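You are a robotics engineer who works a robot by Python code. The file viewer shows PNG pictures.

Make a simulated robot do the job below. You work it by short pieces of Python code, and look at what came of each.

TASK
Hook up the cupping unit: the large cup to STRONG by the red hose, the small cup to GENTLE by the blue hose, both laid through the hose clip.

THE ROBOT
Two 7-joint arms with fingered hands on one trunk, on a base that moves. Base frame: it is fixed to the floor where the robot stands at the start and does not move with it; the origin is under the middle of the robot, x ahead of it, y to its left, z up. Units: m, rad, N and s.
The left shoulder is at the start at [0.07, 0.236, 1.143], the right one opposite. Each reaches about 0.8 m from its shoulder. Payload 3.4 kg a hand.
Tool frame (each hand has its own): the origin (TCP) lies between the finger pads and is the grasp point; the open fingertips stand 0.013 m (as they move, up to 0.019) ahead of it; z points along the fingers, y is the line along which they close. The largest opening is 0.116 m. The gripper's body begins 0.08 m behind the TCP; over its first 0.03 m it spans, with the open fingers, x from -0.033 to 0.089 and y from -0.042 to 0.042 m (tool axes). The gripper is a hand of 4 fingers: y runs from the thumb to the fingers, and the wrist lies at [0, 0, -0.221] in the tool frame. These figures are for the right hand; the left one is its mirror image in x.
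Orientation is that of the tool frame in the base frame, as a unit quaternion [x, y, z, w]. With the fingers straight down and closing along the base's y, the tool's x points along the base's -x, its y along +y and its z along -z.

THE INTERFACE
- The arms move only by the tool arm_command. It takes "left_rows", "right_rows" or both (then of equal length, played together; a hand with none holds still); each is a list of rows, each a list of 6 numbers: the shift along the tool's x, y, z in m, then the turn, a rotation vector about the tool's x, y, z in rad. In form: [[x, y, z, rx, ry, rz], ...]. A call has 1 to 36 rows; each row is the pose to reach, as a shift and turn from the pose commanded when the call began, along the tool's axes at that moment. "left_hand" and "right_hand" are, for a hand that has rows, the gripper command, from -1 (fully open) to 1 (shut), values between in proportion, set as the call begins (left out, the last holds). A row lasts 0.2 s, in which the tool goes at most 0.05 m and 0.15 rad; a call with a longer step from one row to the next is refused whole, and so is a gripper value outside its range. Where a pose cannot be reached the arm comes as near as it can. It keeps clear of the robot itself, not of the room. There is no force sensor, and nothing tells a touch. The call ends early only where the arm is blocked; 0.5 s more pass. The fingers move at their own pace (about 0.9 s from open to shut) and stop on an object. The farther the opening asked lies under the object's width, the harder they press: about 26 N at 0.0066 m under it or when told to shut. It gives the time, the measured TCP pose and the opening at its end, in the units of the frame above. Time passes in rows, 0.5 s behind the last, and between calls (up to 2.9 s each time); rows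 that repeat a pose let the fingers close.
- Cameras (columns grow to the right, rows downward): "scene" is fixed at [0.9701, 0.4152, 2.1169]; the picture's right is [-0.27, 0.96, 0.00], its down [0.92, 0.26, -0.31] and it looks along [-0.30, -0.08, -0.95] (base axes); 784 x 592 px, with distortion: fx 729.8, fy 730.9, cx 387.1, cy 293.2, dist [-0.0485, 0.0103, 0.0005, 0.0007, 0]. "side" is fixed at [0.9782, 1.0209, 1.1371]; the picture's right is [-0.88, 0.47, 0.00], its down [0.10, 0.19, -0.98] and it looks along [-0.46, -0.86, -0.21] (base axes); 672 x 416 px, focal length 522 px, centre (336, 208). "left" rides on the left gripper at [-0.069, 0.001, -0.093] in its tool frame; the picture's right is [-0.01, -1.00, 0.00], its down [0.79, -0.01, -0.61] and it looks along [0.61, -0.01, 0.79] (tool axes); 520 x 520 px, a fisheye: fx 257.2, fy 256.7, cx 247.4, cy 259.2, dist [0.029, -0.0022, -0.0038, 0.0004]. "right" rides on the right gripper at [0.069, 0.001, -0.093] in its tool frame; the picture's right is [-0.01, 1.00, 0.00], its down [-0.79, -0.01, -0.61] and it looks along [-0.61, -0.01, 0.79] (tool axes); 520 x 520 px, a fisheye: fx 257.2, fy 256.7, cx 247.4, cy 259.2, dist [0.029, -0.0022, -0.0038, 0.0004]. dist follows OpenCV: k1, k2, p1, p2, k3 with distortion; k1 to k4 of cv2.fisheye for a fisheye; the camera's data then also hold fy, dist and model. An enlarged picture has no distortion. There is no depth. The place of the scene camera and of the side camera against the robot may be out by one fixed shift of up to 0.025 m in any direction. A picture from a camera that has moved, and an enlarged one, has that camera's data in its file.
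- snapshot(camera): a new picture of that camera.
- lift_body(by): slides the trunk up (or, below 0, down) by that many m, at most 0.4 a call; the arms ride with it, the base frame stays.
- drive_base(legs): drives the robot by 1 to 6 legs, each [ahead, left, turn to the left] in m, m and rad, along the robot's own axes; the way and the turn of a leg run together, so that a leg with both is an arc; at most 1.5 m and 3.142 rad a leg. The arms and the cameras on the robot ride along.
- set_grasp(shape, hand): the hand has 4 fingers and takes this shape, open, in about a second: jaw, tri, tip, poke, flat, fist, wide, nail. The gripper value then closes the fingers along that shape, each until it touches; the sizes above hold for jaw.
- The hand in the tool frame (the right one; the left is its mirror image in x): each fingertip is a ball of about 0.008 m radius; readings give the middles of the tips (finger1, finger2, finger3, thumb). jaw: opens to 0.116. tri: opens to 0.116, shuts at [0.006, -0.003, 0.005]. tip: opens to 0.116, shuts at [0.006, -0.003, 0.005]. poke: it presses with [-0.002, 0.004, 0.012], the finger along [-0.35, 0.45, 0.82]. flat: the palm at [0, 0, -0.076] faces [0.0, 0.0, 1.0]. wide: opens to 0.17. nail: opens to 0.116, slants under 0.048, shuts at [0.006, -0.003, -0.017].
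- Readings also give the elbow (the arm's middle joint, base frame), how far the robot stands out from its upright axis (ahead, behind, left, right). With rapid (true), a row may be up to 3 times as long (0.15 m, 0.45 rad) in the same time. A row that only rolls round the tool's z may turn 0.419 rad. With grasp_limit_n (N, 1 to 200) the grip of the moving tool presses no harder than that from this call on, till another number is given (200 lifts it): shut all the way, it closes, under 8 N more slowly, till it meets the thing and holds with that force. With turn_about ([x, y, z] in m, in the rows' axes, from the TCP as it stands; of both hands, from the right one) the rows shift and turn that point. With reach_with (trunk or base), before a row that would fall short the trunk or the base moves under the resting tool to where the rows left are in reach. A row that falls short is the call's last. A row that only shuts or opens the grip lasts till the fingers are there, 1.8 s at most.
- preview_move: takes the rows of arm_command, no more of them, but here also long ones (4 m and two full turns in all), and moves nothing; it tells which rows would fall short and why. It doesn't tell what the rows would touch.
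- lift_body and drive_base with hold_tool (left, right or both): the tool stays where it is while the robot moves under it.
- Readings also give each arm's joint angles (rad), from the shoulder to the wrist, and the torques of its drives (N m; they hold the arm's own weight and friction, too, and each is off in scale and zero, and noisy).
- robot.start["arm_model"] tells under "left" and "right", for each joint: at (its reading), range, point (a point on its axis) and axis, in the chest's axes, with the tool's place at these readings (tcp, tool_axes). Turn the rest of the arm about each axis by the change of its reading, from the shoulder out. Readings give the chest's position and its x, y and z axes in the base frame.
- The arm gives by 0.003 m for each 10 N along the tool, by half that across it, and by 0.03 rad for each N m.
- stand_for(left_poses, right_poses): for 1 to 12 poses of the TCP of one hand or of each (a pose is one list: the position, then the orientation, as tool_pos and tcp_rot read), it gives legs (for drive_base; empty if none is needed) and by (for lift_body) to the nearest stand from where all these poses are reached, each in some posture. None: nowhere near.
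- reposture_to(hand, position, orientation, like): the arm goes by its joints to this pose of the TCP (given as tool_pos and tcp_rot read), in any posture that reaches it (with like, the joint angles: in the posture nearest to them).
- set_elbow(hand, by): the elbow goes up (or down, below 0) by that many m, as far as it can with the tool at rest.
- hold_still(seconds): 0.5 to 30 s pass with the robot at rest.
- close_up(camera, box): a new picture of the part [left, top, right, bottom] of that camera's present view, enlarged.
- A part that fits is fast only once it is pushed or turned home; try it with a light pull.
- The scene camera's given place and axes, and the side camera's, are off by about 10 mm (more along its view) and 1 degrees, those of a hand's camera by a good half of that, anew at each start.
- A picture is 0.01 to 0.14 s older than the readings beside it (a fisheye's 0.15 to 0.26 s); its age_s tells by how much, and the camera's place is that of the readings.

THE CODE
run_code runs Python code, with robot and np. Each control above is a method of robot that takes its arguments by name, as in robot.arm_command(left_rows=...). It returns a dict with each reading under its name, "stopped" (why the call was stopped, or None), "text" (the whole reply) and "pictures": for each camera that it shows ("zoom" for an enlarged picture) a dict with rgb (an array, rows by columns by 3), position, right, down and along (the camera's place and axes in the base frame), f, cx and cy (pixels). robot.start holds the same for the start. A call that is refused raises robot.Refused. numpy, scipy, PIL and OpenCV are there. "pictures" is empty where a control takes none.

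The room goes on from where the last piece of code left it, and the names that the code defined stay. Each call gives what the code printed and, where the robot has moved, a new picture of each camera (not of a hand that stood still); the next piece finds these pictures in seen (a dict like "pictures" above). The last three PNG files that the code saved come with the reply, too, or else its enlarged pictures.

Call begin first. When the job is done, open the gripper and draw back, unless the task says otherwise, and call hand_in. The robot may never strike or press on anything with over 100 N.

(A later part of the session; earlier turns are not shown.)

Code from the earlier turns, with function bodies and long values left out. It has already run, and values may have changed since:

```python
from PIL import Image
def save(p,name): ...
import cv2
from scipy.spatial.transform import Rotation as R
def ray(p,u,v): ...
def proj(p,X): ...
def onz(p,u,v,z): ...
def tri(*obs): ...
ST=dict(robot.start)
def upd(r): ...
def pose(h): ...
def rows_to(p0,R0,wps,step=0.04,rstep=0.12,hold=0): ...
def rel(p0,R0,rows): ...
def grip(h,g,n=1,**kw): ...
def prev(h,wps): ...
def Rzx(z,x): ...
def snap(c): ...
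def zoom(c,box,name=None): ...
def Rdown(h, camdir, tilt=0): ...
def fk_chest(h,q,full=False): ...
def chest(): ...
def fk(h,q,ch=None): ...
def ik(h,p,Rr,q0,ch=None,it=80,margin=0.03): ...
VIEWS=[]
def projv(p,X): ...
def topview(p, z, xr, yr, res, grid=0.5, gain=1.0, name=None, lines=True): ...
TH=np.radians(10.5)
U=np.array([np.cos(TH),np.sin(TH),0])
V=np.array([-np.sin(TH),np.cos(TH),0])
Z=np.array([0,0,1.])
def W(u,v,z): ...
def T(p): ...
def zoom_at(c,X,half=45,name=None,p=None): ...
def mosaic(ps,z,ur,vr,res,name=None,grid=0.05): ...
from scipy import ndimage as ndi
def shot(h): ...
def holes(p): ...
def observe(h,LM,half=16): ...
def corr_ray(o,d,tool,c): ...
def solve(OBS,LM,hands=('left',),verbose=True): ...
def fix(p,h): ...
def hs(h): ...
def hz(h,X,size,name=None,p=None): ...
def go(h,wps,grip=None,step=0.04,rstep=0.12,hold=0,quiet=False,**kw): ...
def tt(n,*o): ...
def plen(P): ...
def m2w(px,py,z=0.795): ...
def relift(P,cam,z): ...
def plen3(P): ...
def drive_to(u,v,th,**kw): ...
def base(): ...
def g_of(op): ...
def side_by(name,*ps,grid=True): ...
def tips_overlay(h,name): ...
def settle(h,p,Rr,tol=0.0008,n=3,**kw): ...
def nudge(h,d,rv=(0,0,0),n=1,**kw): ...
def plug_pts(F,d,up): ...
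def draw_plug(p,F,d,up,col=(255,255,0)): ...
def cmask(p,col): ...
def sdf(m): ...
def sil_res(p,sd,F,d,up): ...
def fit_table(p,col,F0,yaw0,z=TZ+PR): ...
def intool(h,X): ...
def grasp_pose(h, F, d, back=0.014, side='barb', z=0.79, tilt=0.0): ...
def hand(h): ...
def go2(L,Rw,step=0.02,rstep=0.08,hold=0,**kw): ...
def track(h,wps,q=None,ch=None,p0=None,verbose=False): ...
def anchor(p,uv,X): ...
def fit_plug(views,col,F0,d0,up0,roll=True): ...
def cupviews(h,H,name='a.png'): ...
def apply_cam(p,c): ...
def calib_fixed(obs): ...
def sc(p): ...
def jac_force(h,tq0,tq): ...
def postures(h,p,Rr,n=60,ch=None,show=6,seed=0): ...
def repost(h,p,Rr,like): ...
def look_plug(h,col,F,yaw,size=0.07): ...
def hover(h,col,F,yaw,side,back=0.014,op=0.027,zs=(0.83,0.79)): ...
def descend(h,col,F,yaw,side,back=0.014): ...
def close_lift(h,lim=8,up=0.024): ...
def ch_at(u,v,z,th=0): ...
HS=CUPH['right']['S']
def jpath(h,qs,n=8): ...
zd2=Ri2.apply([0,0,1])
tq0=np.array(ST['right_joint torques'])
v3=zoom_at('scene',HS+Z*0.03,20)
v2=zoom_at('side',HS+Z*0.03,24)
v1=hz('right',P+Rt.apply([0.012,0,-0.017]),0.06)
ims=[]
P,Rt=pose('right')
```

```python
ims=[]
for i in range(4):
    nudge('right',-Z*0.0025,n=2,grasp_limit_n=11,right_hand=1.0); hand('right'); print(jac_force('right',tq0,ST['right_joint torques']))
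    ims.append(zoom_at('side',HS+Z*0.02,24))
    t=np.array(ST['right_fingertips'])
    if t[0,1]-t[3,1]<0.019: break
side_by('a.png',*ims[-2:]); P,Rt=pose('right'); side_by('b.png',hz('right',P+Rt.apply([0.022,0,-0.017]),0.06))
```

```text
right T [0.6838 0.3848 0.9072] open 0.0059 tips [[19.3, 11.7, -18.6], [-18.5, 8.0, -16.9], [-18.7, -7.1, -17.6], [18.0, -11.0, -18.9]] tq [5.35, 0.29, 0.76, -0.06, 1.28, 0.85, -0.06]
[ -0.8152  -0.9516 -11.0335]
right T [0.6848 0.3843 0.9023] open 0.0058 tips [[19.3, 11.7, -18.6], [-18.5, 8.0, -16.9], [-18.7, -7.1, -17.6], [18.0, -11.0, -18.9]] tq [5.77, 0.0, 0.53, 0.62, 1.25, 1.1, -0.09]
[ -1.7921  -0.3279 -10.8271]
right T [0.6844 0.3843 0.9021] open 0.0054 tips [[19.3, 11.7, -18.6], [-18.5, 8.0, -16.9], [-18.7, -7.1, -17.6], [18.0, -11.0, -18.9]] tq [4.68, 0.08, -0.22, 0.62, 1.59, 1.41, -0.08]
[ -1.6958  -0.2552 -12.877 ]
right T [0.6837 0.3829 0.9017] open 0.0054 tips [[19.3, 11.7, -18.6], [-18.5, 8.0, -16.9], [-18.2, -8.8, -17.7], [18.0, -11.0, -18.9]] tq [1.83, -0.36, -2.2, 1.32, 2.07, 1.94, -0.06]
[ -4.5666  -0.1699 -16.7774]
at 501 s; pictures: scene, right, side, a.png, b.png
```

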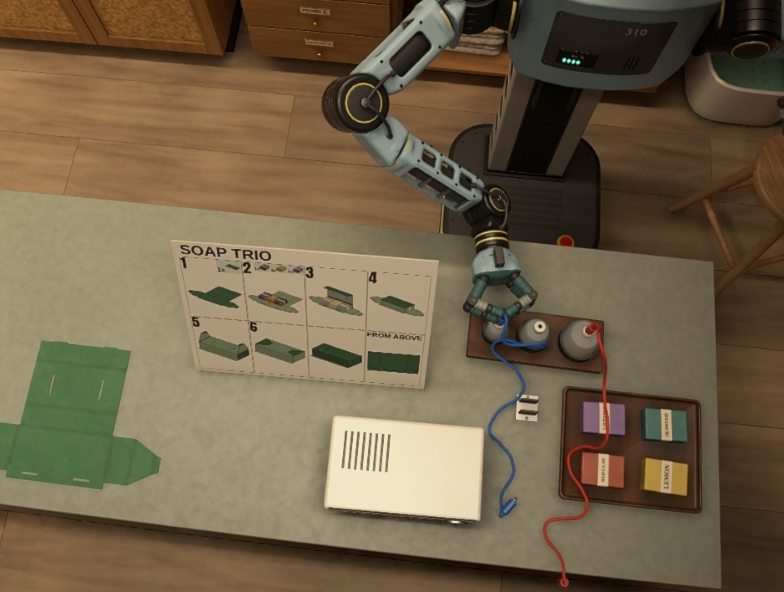

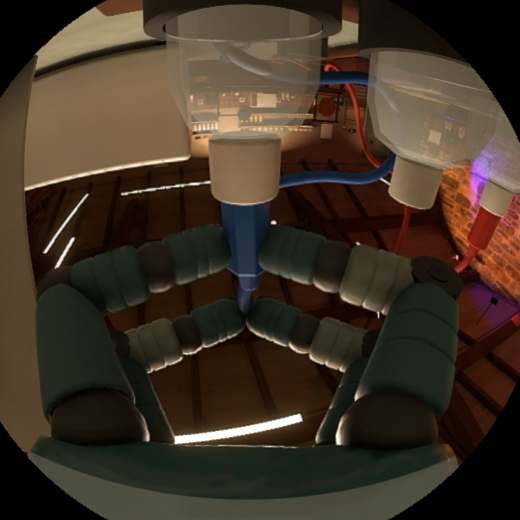

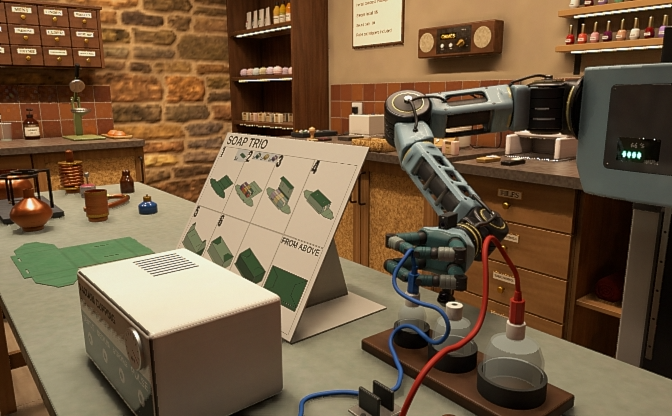

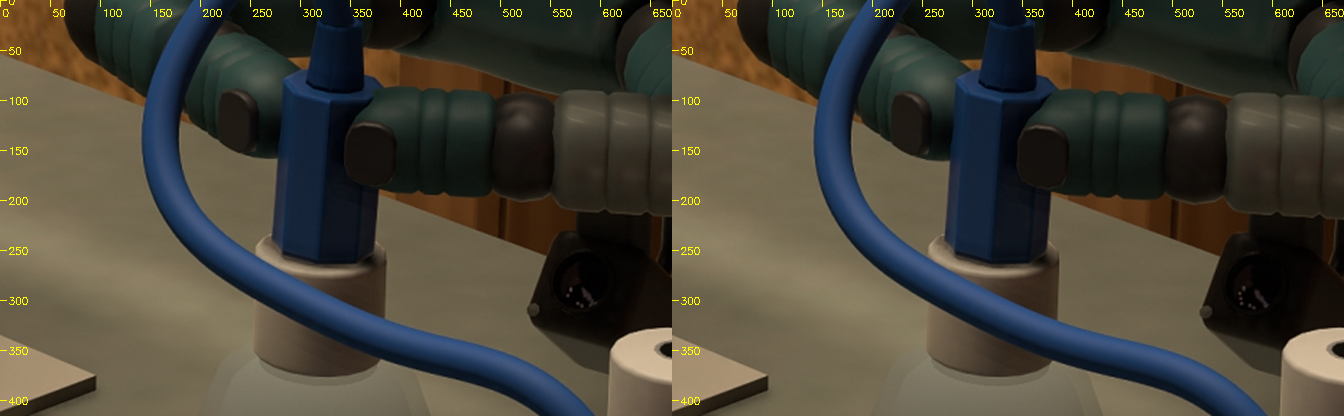

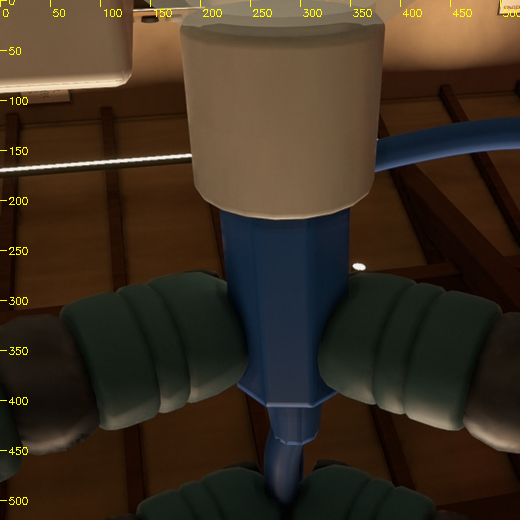

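```python
nudge('right',Z*0.009,n=4); hand('right'); s1=zoom_at('side',HS,30)
nudge('right',Z*0.004,n=2); hand('right'); s2=zoom_at('side',HS,30); side_by('a.png',s1,s2)
dz=pose('right')[0][2]-0.9025
nudge('right',-Z*dz,n=2); hand('right')
grip('right',g_of(0.03),4)
nudge('right',-zd2*0.06+Z*0.003,n=6); hand('right')
side_by('b.png',zoom_at('side',HS+V*0.05,70))
```

```text
right T [0.6851 0.384  0.9025] open 0.0054 tips [[19.3, 11.7, -18.6], [-18.5, 8.0, -16.9], [-20.0, -7.0, -18.3], [18.0, -11.0, -18.9]] tq [11.13, 0.25, 5.34, 0.67, -0.32, -0.29, -0.11]
right T [0.6841 0.3837 0.9083] open 0.0054 tips [[19.3, 11.7, -18.6], [-18.5, 8.0, -16.9], [-20.0, -7.0, -18.3], [18.0, -11.0, -18.9]] tq [11.9, 0.01, 6.07, 0.64, -0.65, -0.59, -0.14]
right T [0.6824 0.3841 0.9036] open 0.0054 tips [[19.3, 11.7, -18.6], [-18.5, 8.0, -16.9], [-20.0, -7.0, -18.3], [18.0, -11.0, -18.9]] tq [9.34, -0.62, 4.33, 0.39, -0.03, 0.12, -0.06]
right T [0.6251 0.3718 0.905 ] open 0.0298 tips [[18.6, 23.2, -16.9], [-19.0, 22.2, -16.9], [-18.6, -23.4, -16.9], [17.7, -23.3, -17.4]] tq [9.6, 0.01, 5.23, 1.22, -0.73, -0.45, -0.08]
at 507 s; pictures: scene, right, side, a.png, b.png
```

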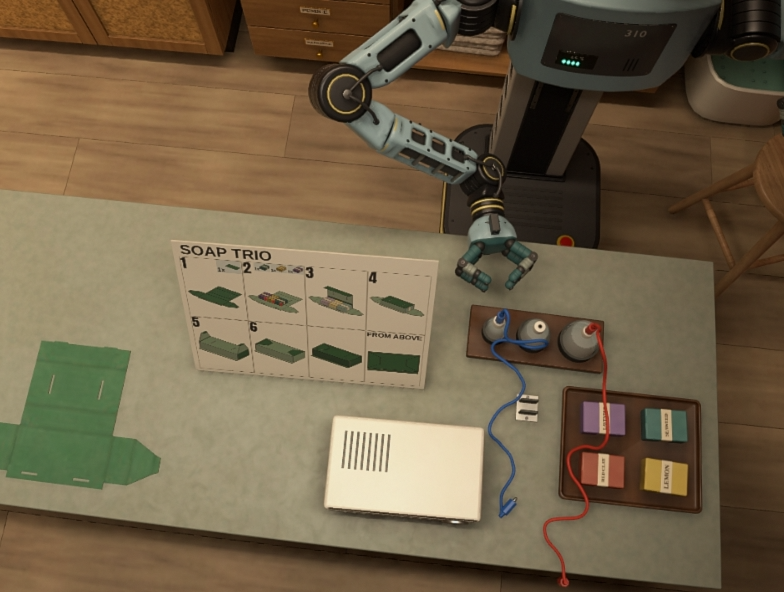

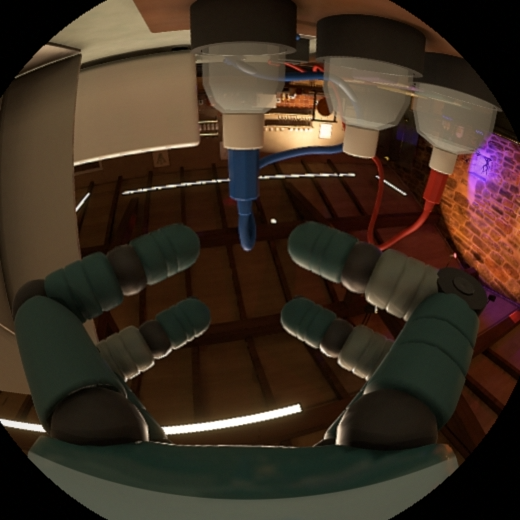

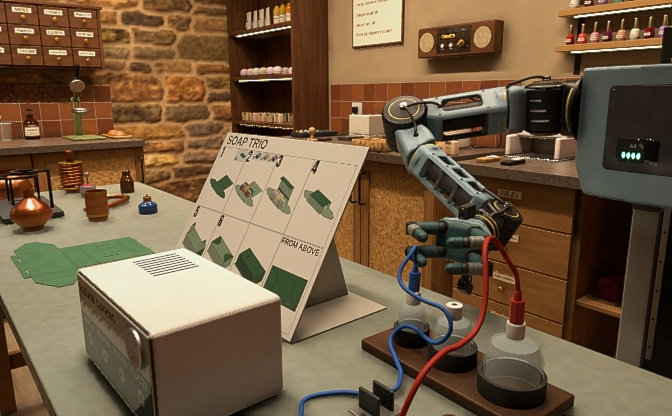

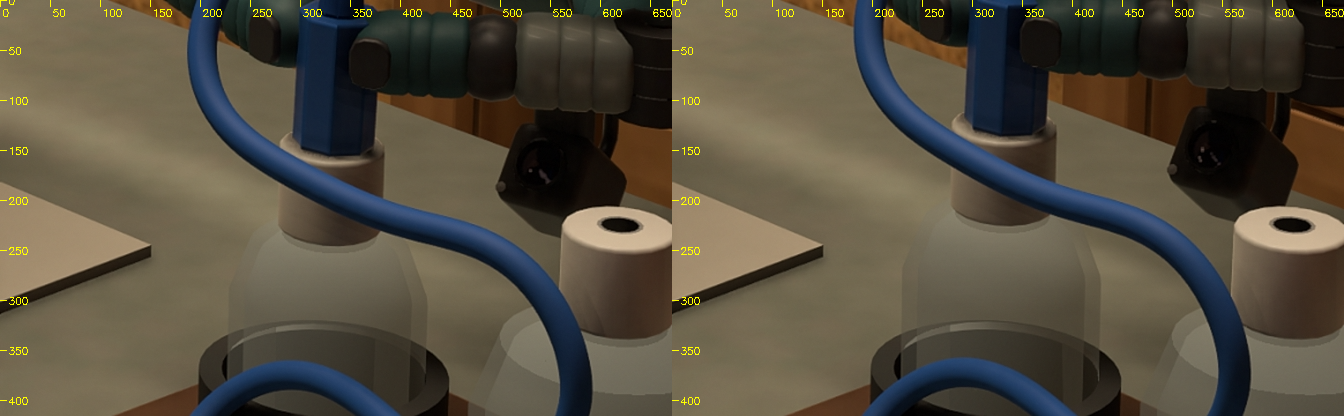

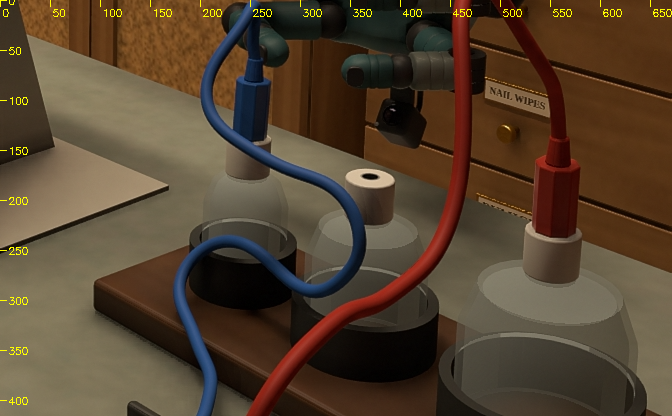

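```python
p,Rr=pose('right')
go('right',[(W(0.57,0.37,0.98),Rdown('right',TH+0.2,1.2)),(W(0.48,0.36,1.03),Rdown('right',TH+0.2,0.5)),(W(0.45,0.36,1.03),Rdown('right',TH,0.0))])
upd(robot.lift_body(by=0.15))
go('left',[(W(0.45,0.68,1.20),Rdown('left',TH-0.5,0))])
base()
drive_to(0.06,-0.70,0)
upd(robot.set_grasp(shape='jaw',hand='right'))
p,Rr=pose('right'); go('right',[(p+Z*0.05-V*0.12,Rdown('right',TH-1.2,0.35))])
v=hs('right'); VIEWS.append(v)
mosaic([v],0.0,(-0.8,2.2),(-2.8,0.2),0.004,'a.png',grid=0.25);
```

```text
SHORT: ['right hand out of reach, approached as far as the arm can: row 3 (row 3: joint 4 at its end (1 is at the shoulder); short by 0.017 m and 0.07 rad)']
right at T [0.5943 0.3691 0.9484] err [144.3   9.1 -81.6] rot err 1.365 open 0.0298 q [1.676, 1.073, -2.103, 2.513, -0.204, -1.237, 0.241]
left at T [0.4483 0.6805 1.201 ] err [-1.7  0.5  1. ] rot err 0.004 open 0.0317 q [2.587, 0.876, -2.044, 2.114, -0.874, 1.585, 2.152]
base T [0.1031 0.5054] heading 0.0017 chest z 1.244 out [0.494, 0.263, 0.501, 0.532]
base T [ 0.0619 -0.7186] heading 0.0047 chest z 1.2432 out [0.495, 0.263, 0.501, 0.533]
SHORT: ['right hand out of reach, approached as far as the arm can: row 1 (row 1: joint 4 at its end (1 is at the shoulder); short by 0.006 m and 0.052 rad)']
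right at T [ 0.5572 -0.8585  1.1005] err [  2.2 116.2 -49.9] rot err 1.609 open 0.1156 q [1.7, 1.052, -2.093, 2.515, -0.126, -1.279, 0.262]
at 521 s; pictures: scene, right, left, side, a.png
```

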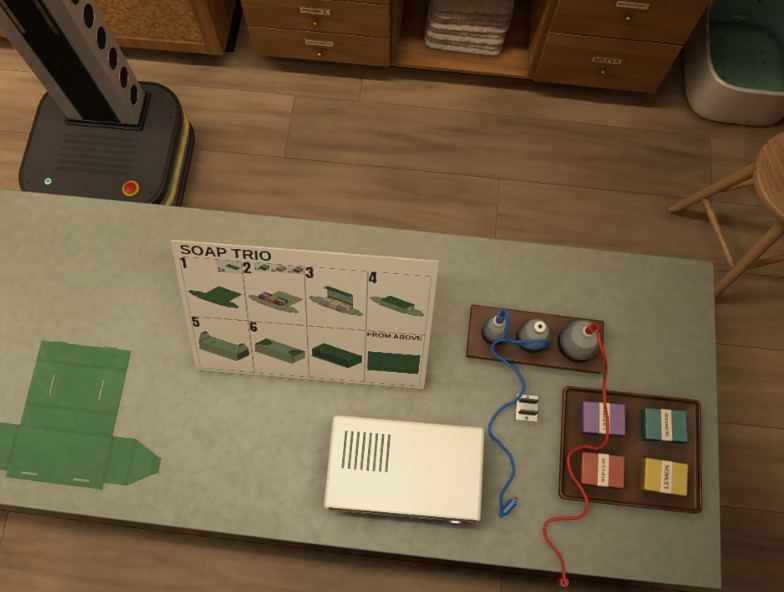

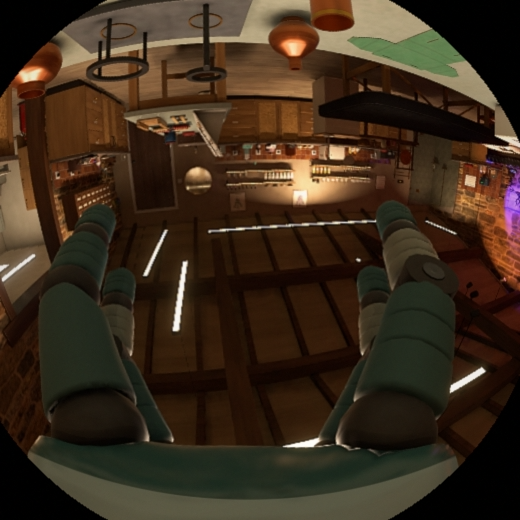

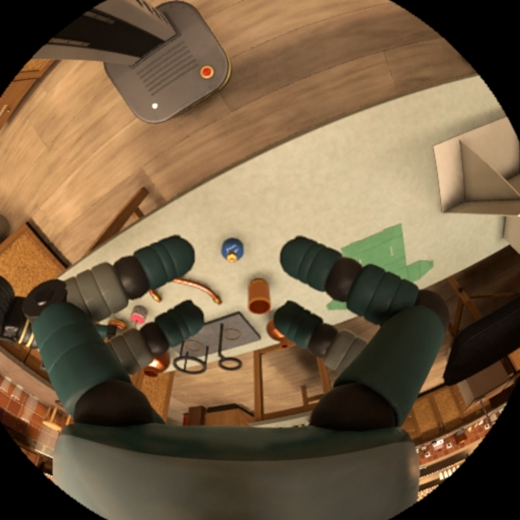

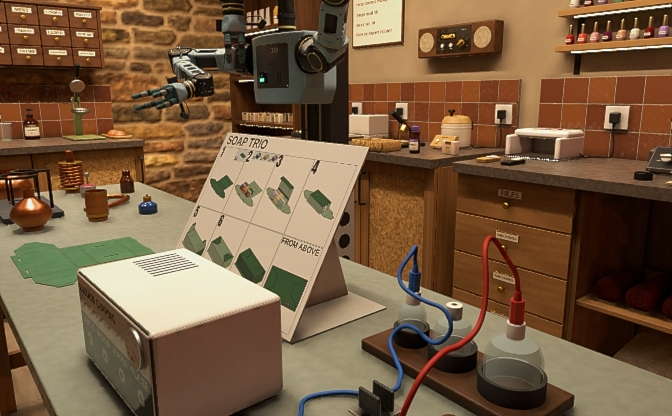

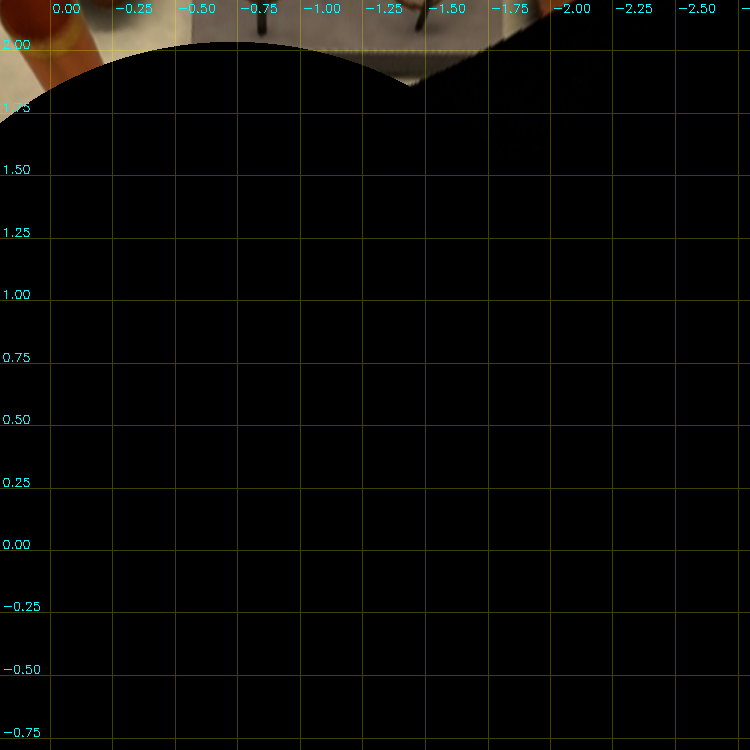

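```python
_go=go
def go(*a,**k):
    if not _go(*a,**k): raise RuntimeError('move fell short')
    return True
wps=[(W(0.60,-0.88,1.12),Rdown('right',TH+0.1,1.2)),(W(0.52,-0.92,1.16),Rdown('right',TH-0.3,0.5)),(W(0.46,-0.98,1.2),Rdown('right',TH-1.2,0.3))]
track('right',wps); prev('right',wps)
go('right',wps)
v=hs('right'); VIEWS.append(v)
mosaic([v],0.0,(-0.8,2.2),(-2.8,0.2),0.004,'a.png',grid=0.25);
```

```text
[ 2.22  1.   -1.73  2.06  1.82 -1.94  0.65] worst 0.0001 maxstep 0.14 min|q6| 1.16 elbow [ 0.28 -1.17  1.34] wrist [ 0.44 -0.92  1.41]
every row is in reach
right fingertips at the last pose, as now bent (base frame): [[0.677, -0.83, 1.189], [0.696, -0.861, 1.201], [0.584, -0.93, 1.2], [0.565, -0.899, 1.189]]
right at T [ 0.4581 -0.9788  1.1999] err [-1.9  1.2 -0.1] rot err 0.003 open 0.1156 q [2.311, 1.004, -1.822, 2.084, 1.85, -1.899, 0.641]
at 525 s; pictures: scene, right, side, a.png
```

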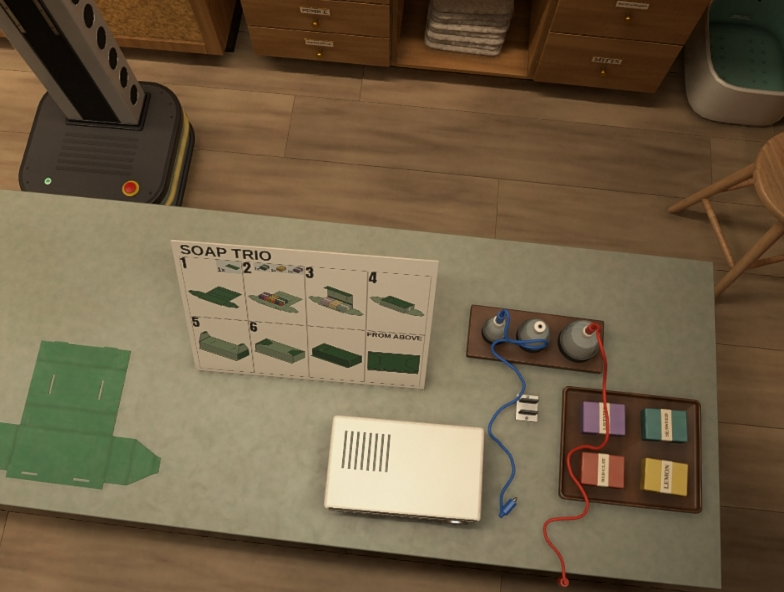

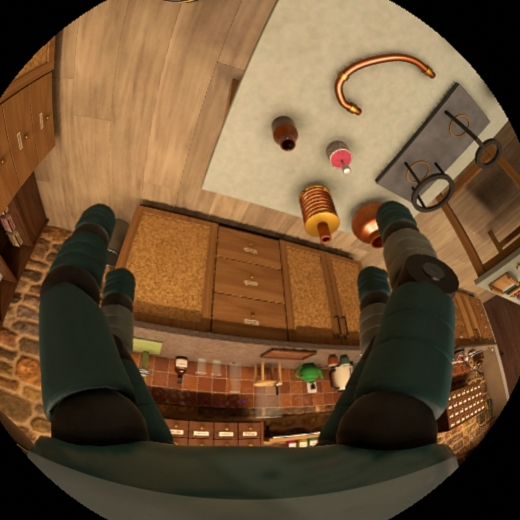

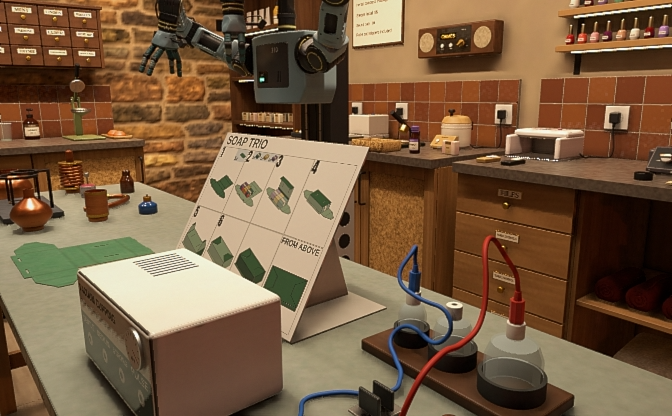

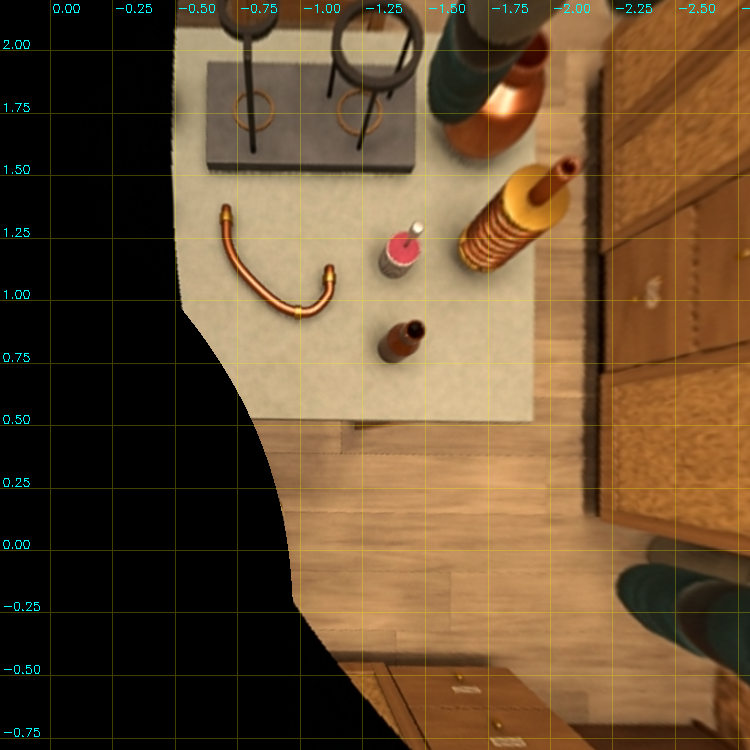

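```python
go('right',[(W(0.45,-0.86,1.2),Rdown('right',TH-0.2,0.1))])
go('left',[(W(0.45,-0.58,1.2),Rdown('left',TH-0.3,0.1))])
base()
drive_to(0.08,-1.68,0)
v=hs('right'); v2=hs('left')
mosaic([v2,v],0.0,(-0.5,2.5),(-2.8,0.2),0.004,'a.png',grid=0.25);
```

```text
right at T [ 0.4522 -0.8615  1.1986] err [ 2.2 -1.5 -1.4] rot err 0.004 open 0.1156 q [2.164, 0.813, -1.623, 2.021, 2.005, -1.716, -0.138]
left at T [ 0.4475 -0.5808  1.1971] err [-2.5 -0.8 -2.9] rot err 0.006 open 0.0317 q [2.552, 0.738, -2.051, 2.028, -0.923, 1.447, 2.367]
base T [ 0.0619 -0.7186] heading 0.0047 chest z 1.244 out [0.431, 0.263, 0.472, 0.478]
base T [ 0.0727 -1.6652] heading -0.0233 chest z 1.2434 out [0.431, 0.263, 0.474, 0.476]
at 533 s; pictures: scene, right, left, side, a.png
```

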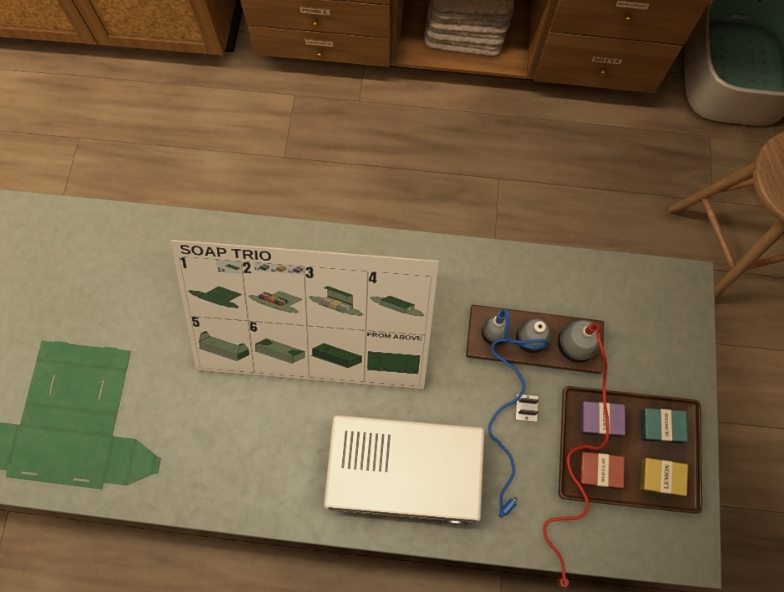

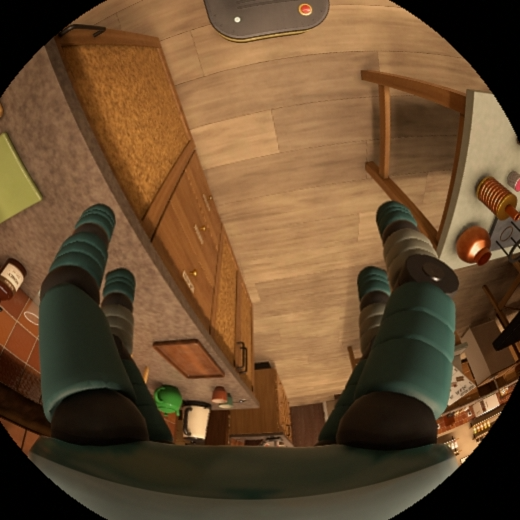

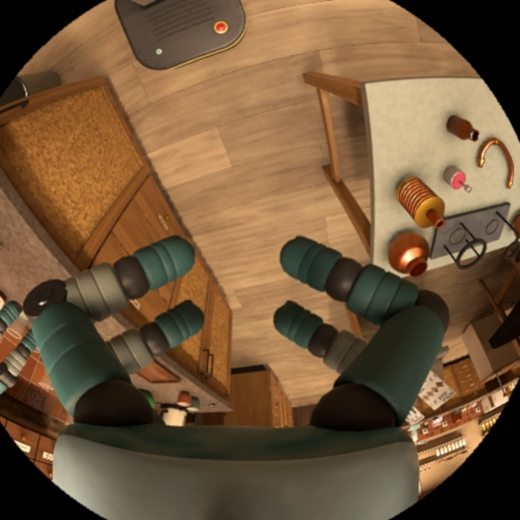

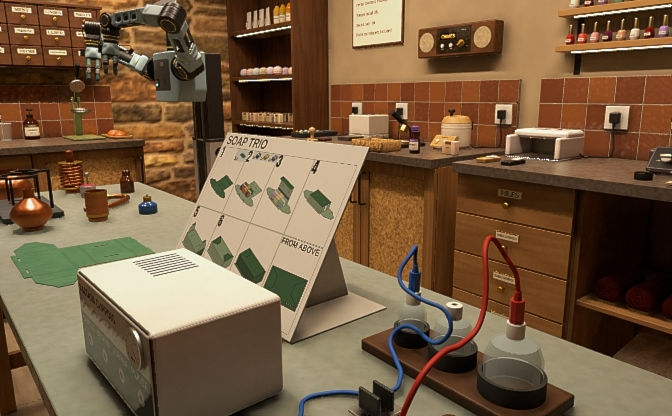

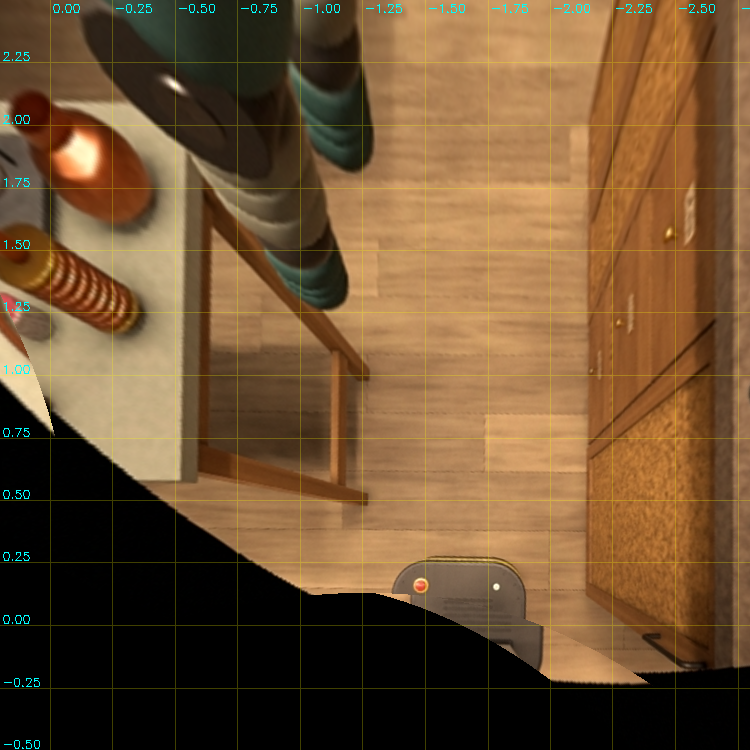

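```python
drive_to(0.30,-1.68,0); drive_to(1.36,-1.68,0)
drive_to(1.38,-1.66,np.pi/2)
v=hs('right'); v2=hs('left')
mosaic([v2,v],0.0,(0.5,2.5),(-2.0,1.5),0.004,'a.png',grid=0.25);
```

```text
base T [ 0.3066 -1.681 ] heading 0.0067 chest z 1.2436 out [0.433, 0.263, 0.472, 0.478]
base T [ 1.3429 -1.6632] heading 0.0257 chest z 1.2439 out [0.432, 0.263, 0.473, 0.478]
base T [ 1.3814 -1.6579] heading 1.5947 chest z 1.2428 out [0.432, 0.263, 0.473, 0.477]
at 547 s; pictures: scene, right, left, side, a.png
```

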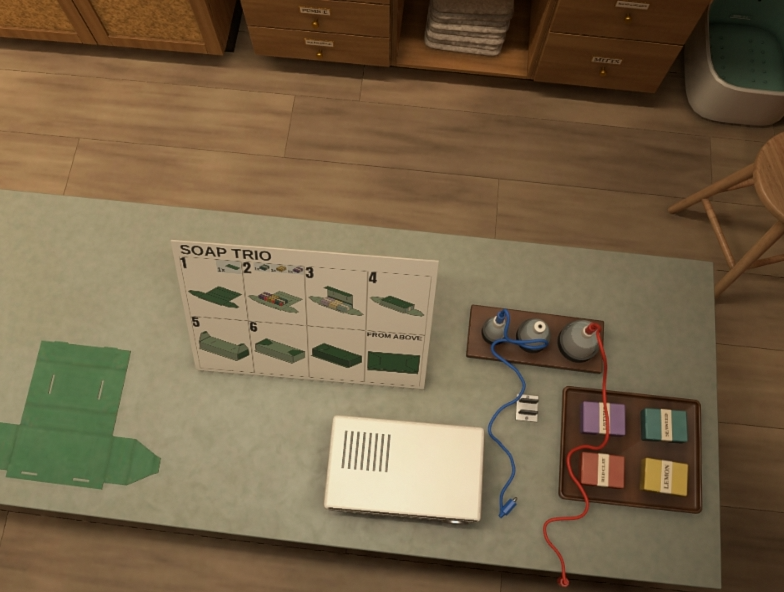

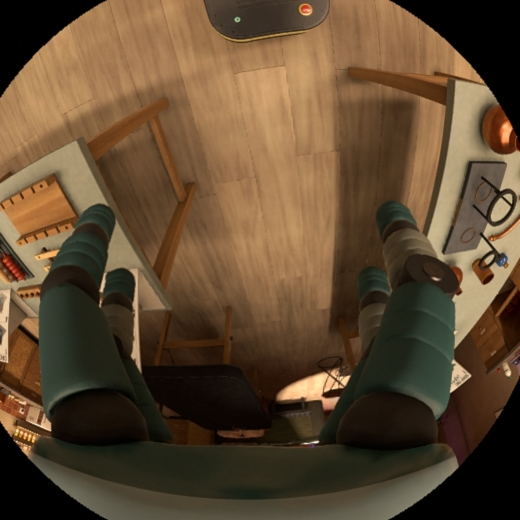

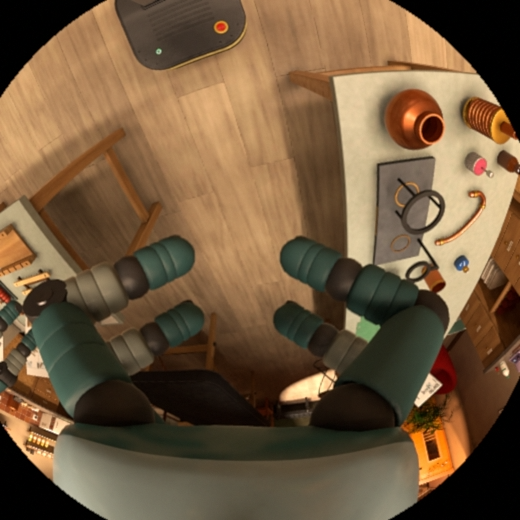

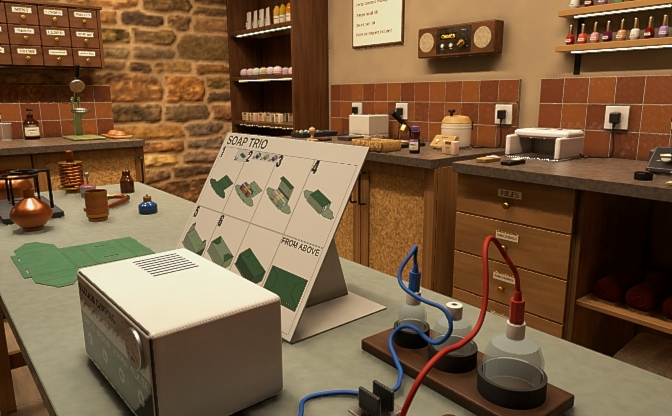

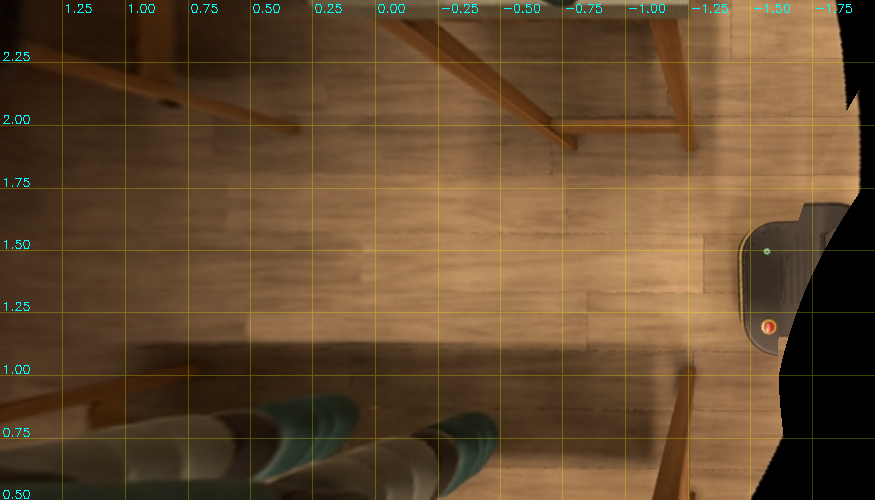

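```python
drive_to(1.43,-1.62,np.pi); drive_to(1.44,-0.70,np.pi); drive_to(1.44,0.20,np.pi)
print(T(pose('left')[0]),T(pose('right')[0]))
```

```text
base T [ 1.4277 -1.6172] heading -3.1123 chest z 1.2429 out [0.432, 0.263, 0.472, 0.478]
base T [ 1.4438 -0.6787] heading -3.1463 chest z 1.2433 out [0.432, 0.263, 0.472, 0.478]
base T [1.4523 0.1985] heading -3.1613 chest z 1.2437 out [0.431, 0.263, 0.472, 0.478]
[1.0619 0.0738 1.199 ] [1.0669 0.3556 1.2001]
at 562 s; pictures: scene, right, left, side
```

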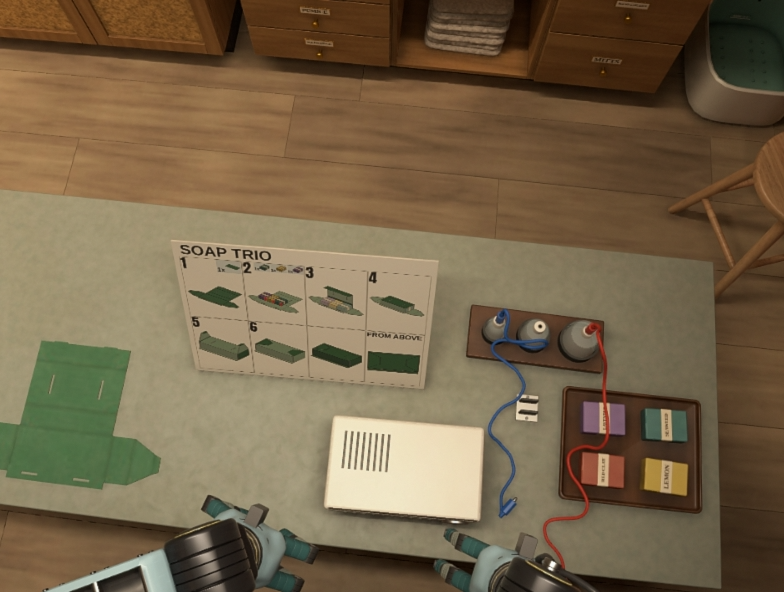

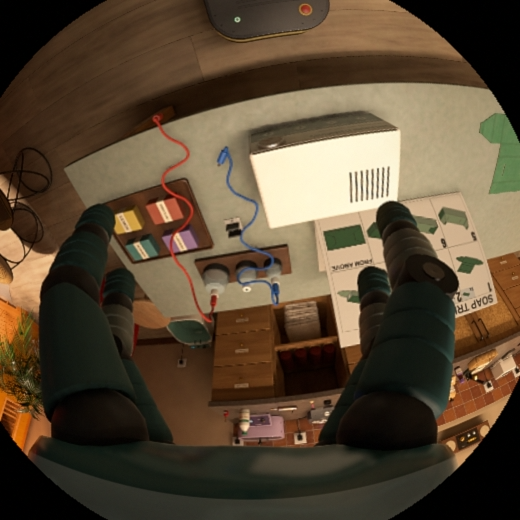

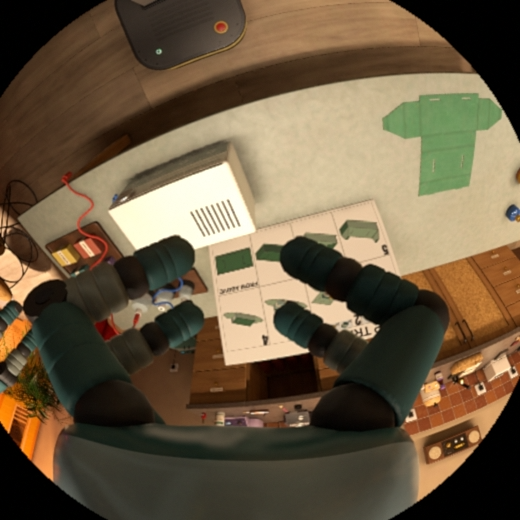

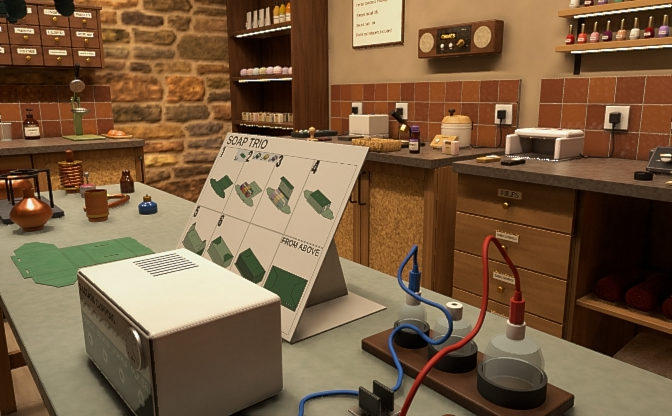

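```python
BK=TH+np.pi
upd(robot.set_grasp(shape='jaw',hand='left'))
upd(robot.lift_body(by=-0.12))
go('right',[(W(1.08,0.50,1.06),Rdown('right',BK,0))])
wps=[(W(1.11,0.16,1.0),Rdown('left',BK-0.2,0.1)),(W(1.12,0.20,0.86),Rdown('left',BK-0.2,0.3))]
track('left',wps); prev('left',wps); go('left',wps,hold=2)
P1=hz('left',W(1.013,0.235,0.845),0.26); 
im=Image.fromarray(np.asarray(P1['rgb']).astype('uint8')).rotate(180).resize((900,900),Image.LANCZOS); im.save('a.png')
```

```text
right at T [1.0818 0.5004 1.0611] err [1.8 0.4 1.1] rot err 0.006 open 0.1156 q [2.072, 1.264, -1.593, 2.056, 1.93, -1.895, -0.742]
[ 2.79 -0.37 -2.4   2.26 -0.8   0.2   2.97] worst 0.0073 maxstep 0.19 min|q6| 0.2 elbow [1.27 0.09 1.35] wrist [1.18 0.19 1.08]
left hand would fall short: row 2 (row 2: the arm would meet the robot's body; short by 0.017 m and 0.017 rad; another posture of the arm reaches the last pose; with reach_with the robot looks for a place from which the rows are in reach)
left fingertips at the last pose, as now bent (base frame): [[1.082, 0.466, 0.848], [1.046, 0.467, 0.86], [1.044, 0.334, 0.86], [1.08, 0.334, 0.85]]
SHORT: ["left hand out of reach, approached as far as the arm can: row 8 (row 8: the arm would meet the robot's body; short by 0.016 m and 0.017 rad)"]
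left at T [1.118  0.1972 0.8758] err [-2.  -2.8 15.8] rot err 0.024 open 0.1152 q [2.782, -0.297, -2.374, 2.276, -0.874, 0.276, 3.032]
Traceback (most recent call last):
  File "code86", line 7, in <module>
    track('left',wps); prev('left',wps); go('left',wps,hold=2)
                                         ~~^^^^^^^^^^^^^^^^^^^
  File "code82", line 4, in go
    if not _go(*a,**k): raise RuntimeError('move fell short')
                        ^^^^^^^^^^^^^^^^^^^^^^^^^^^^^^^^^^^^^
RuntimeError: move fell short
at 569 s; pictures: scene, right, left, side
```

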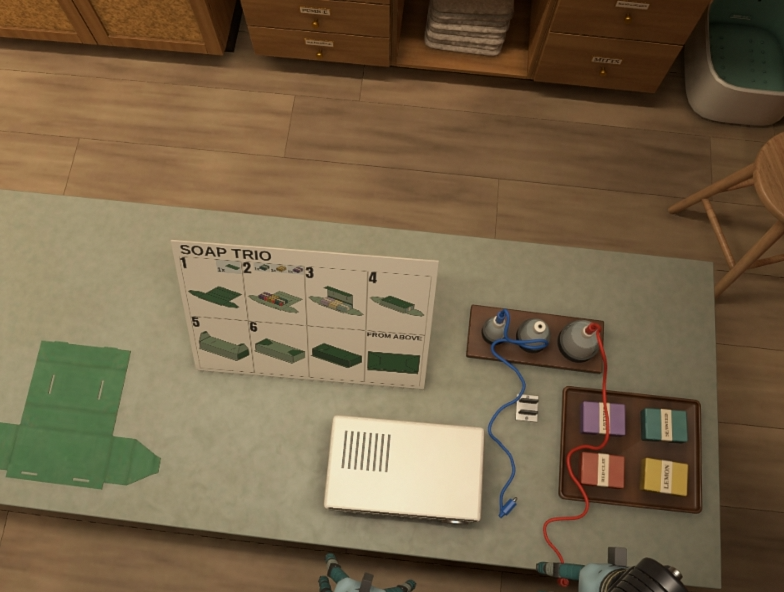

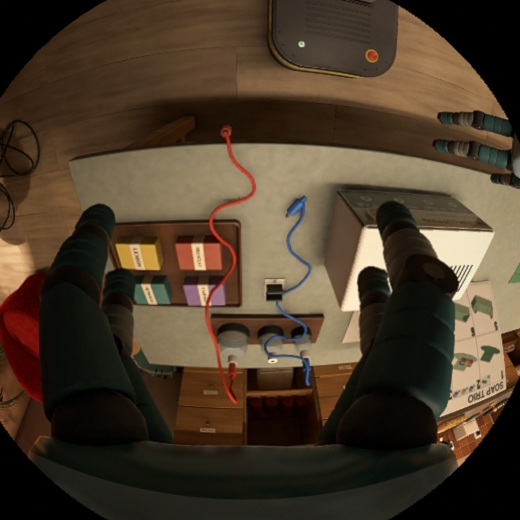

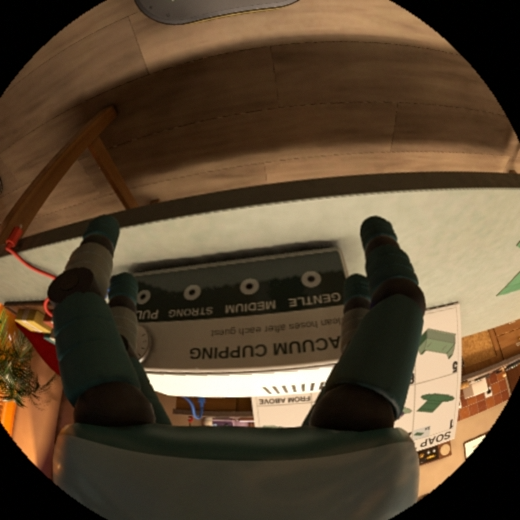

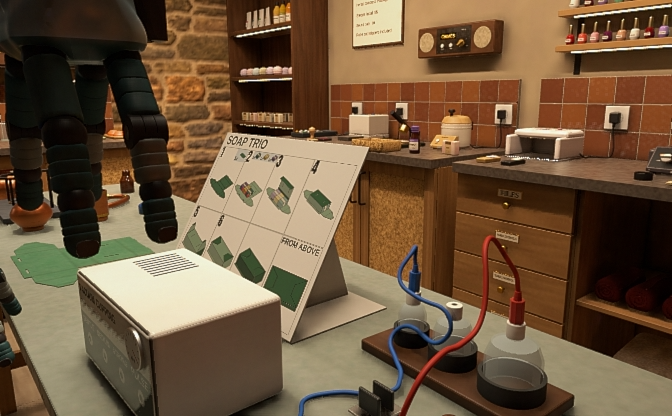

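```python
P1=hz('left',W(1.013,0.235,0.845),0.27); side_by('a.png',P1)
P2=hz('right',W(1.013,0.28,0.845),0.2); side_by('b.png',P2)
def unit_pose(show=None):
    p=sc(zoom('scene',[290,360,530,560])); im=np.asarray(p['rgb']).astype(float)
    g=im.mean(2); m=g>190; m=ndi.binary_fill_holes(ndi.binary_opening(m,iterations=2)); lab,n=ndi.label(m)
    k=np.argmax(ndi.sum(m,lab,range(1,n+1)))+1; m=lab==k
    cs=max(cv2.findContours(m.astype('uint8'),cv2.RETR_EXTERNAL,cv2.CHAIN_APPROX_NONE)[0],key=len)[::4,0]
    P=np.array([T(onz(p,a,b,0.907))[:2] for a,b in cs]); (c,wh,ang)=cv2.minAreaRect((P*1000).astype('f4'))
    print('unit centre',np.round(np.array(c)/1000,4),'size',np.round(wh,1),'angle',round(ang,1))
    if show: side_by(show,p)
    return np.array(c)/1000,wh,ang
unit_pose();
```

```text
unit centre [0.9375 0.234 ] size [146.3 246.8] angle 1.1
at 569 s; pictures: a.png, b.png
```

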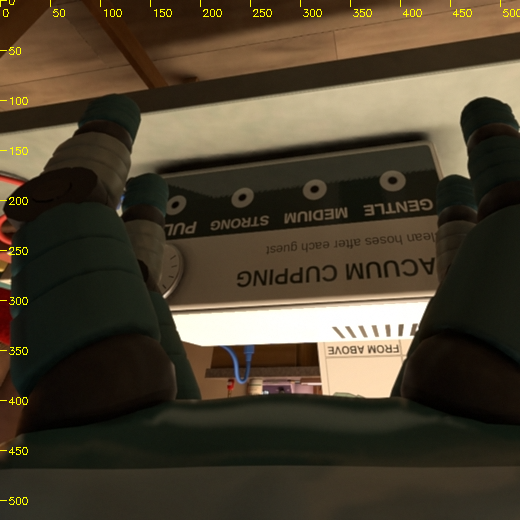

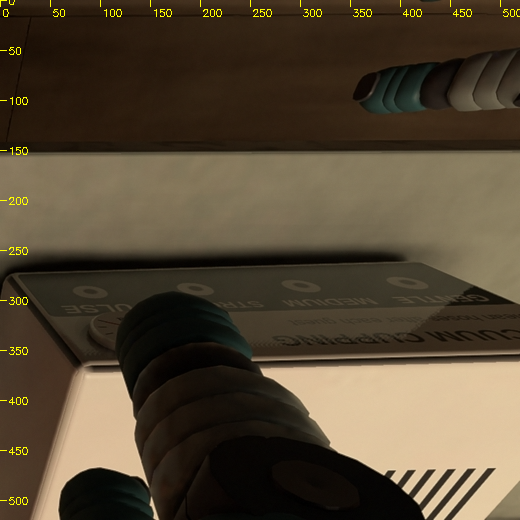

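```python
PORT={}
for k,a,b in [('GENTLE',(392,181),(403,283)),('MEDIUM',(315,189),(301,286)),('STRONG',(243,197),(194,289)),('PULSE',(175,204),(90,291))]:
    PORT[k]=tt(k,(P1,*a),(P2,*b))
def onplane(p,uv,X0,n): o,d=ray(p,*uv); return o+d*((X0-o)@n)/(d@n)
n_=R.from_rotvec([0,0,np.radians(1.2)]).apply(U); X0=PORT['STRONG']
for nm,uv in [('gauge left edge',(185,265)),('gauge bottom',(168,243)),('top edge',(300,303)),('bottom edge',(300,159)),('left corner',(428,143))]: print(nm,T(onplane(P1,uv,X0,n_)))
postures('left',W(0.937,0.234,0.87),Rdown('left',BK+np.pi/2-np.pi,0));
postures('right',W(0.937,0.234,0.87),Rdown('right',BK+np.pi/2,0));
```

```text
GENTLE [1.0122 0.1557 0.8248] [0.0074 0.0074]
MEDIUM [1.0118 0.2122 0.8254] [0.565 0.565]
STRONG [1.0106 0.27   0.8251] [0.3377 0.3377]
PULSE [1.0107 0.3277 0.8257] [0.6827 0.6827]
gauge left edge [1.0098 0.3071 0.8752]
gauge bottom [1.0094 0.3258 0.8575]
top edge [1.0116 0.2224 0.9039]
bottom edge [1.0115 0.2249 0.7949]
left corner [1.0136 0.1245 0.7954]
0.47 [ 1.49  0.09 -1.56  1.16  1.5  -1.54 -2.05] elbow [ 1.1  -0.02  1.1 ]
0.35 [ 1.35  0.07 -1.35  1.16 -1.85  1.66  1.07] elbow [ 1.11 -0.02  1.07]
0.34 [ 1.91 -0.06 -2.23  1.16 -0.93  1.15  0.98] elbow [1.12 0.01 1.2 ]
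0.19 [ 1.17  0.   -1.07  1.16  0.99 -1.82 -2.15] elbow [ 1.12 -0.    1.03]
0.04 [ 0.99 -0.13 -0.76  1.16 -2.53  1.96  0.85] elbow [1.14 0.03 1.  ]
0.59 [ 1.63  0.22 -1.77  1.3   1.68 -1.41 -2.1 ] elbow [1.11 0.48 1.14]
0.37 [ 1.92  0.1  -2.2   1.3  -1.03  1.15  0.95] elbow [1.12 0.45 1.2 ]
0.35 [ 1.35  0.22 -1.37  1.3  -1.82  1.66  1.02] elbow [1.12 0.48 1.07]
0.21 [ 1.2   0.17 -1.14  1.3   1.11 -1.79 -2.17] elbow [1.13 0.47 1.04]
0.04 [ 1.01  0.05 -0.84  1.3  -2.37  1.96  0.84] elbow [1.14 0.44 0.99]
at 569 s; pictures: none, as the robot has not moved
```

```python
def go(h,wps,check=True,**k):
    if check:
        p0,R0=pose(h); rows=rows_to(p0,R0,wps,0.1,0.4)
        if len(rows)<=36:
            t=robot.preview_move(**{h+'_rows':rel(p0,R0,rows)})['text']
            if 'every row is in reach' not in t: raise RuntimeError(t.split('\n')[0])
    if not _go(h,wps,**k): raise RuntimeError('move fell short')
    return True
print('edge',T(onz(P2,100,152,0.78)),T(onz(P2,450,151,0.78)),T(onz(P1,300,94,0.78)))
go('left',[(W(1.10,0.10,0.93),Rdown('left',BK-0.4,0.2)),(W(1.05,-0.08,1.0),Rdown('left',BK-0.8,0.1))])
upd(robot.set_grasp(shape='wide',hand='right')); hand('right')
Rw=Rdown('right',BK-np.pi/2+0.02,0)
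go('right',[(W(1.0,0.36,1.06),Rdown('right',BK-0.8,0)),(W(0.938,0.238,1.0),Rw)],hold=2)
v=hs('right'); v2=hs('left'); mosaic([v],0.907,(0.75,1.12),(0.0,0.5),0.0006,'a.png'); mosaic([v2],0.78,(0.7,1.12),(-0.3,0.4),0.0008,'b.png');
```

```text
edge [1.0716 0.321  0.78  ] [1.0698 0.1279 0.78  ] [1.0671 0.2126 0.78  ]
left at T [ 1.0475 -0.0835  0.9973] err [-2.5 -3.5 -2.7] rot err 0.009 open 0.1152 q [2.498, 1.307, -2.255, 2.121, -1.265, 1.543, 1.531]
right T [1.0815 0.4993 1.0608] open 0.1685 tips [[19.2, 92.9, -11.8], [-19.6, 92.8, -11.5], [-19.4, -93.3, -12.4], [18.9, -94.0, -13.4]] tq [8.32, -3.43, 5.49, -1.99, 0.04, -0.04, -0.07]
right at T [0.9353 0.2366 0.9984] err [-2.7 -1.4 -1.6] rot err 0.006 open 0.1692 q [1.95, 0.211, -1.815, 1.258, 1.965, -1.539, 0.958]
at 576 s; pictures: scene, right, left, side, a.png, b.png
```

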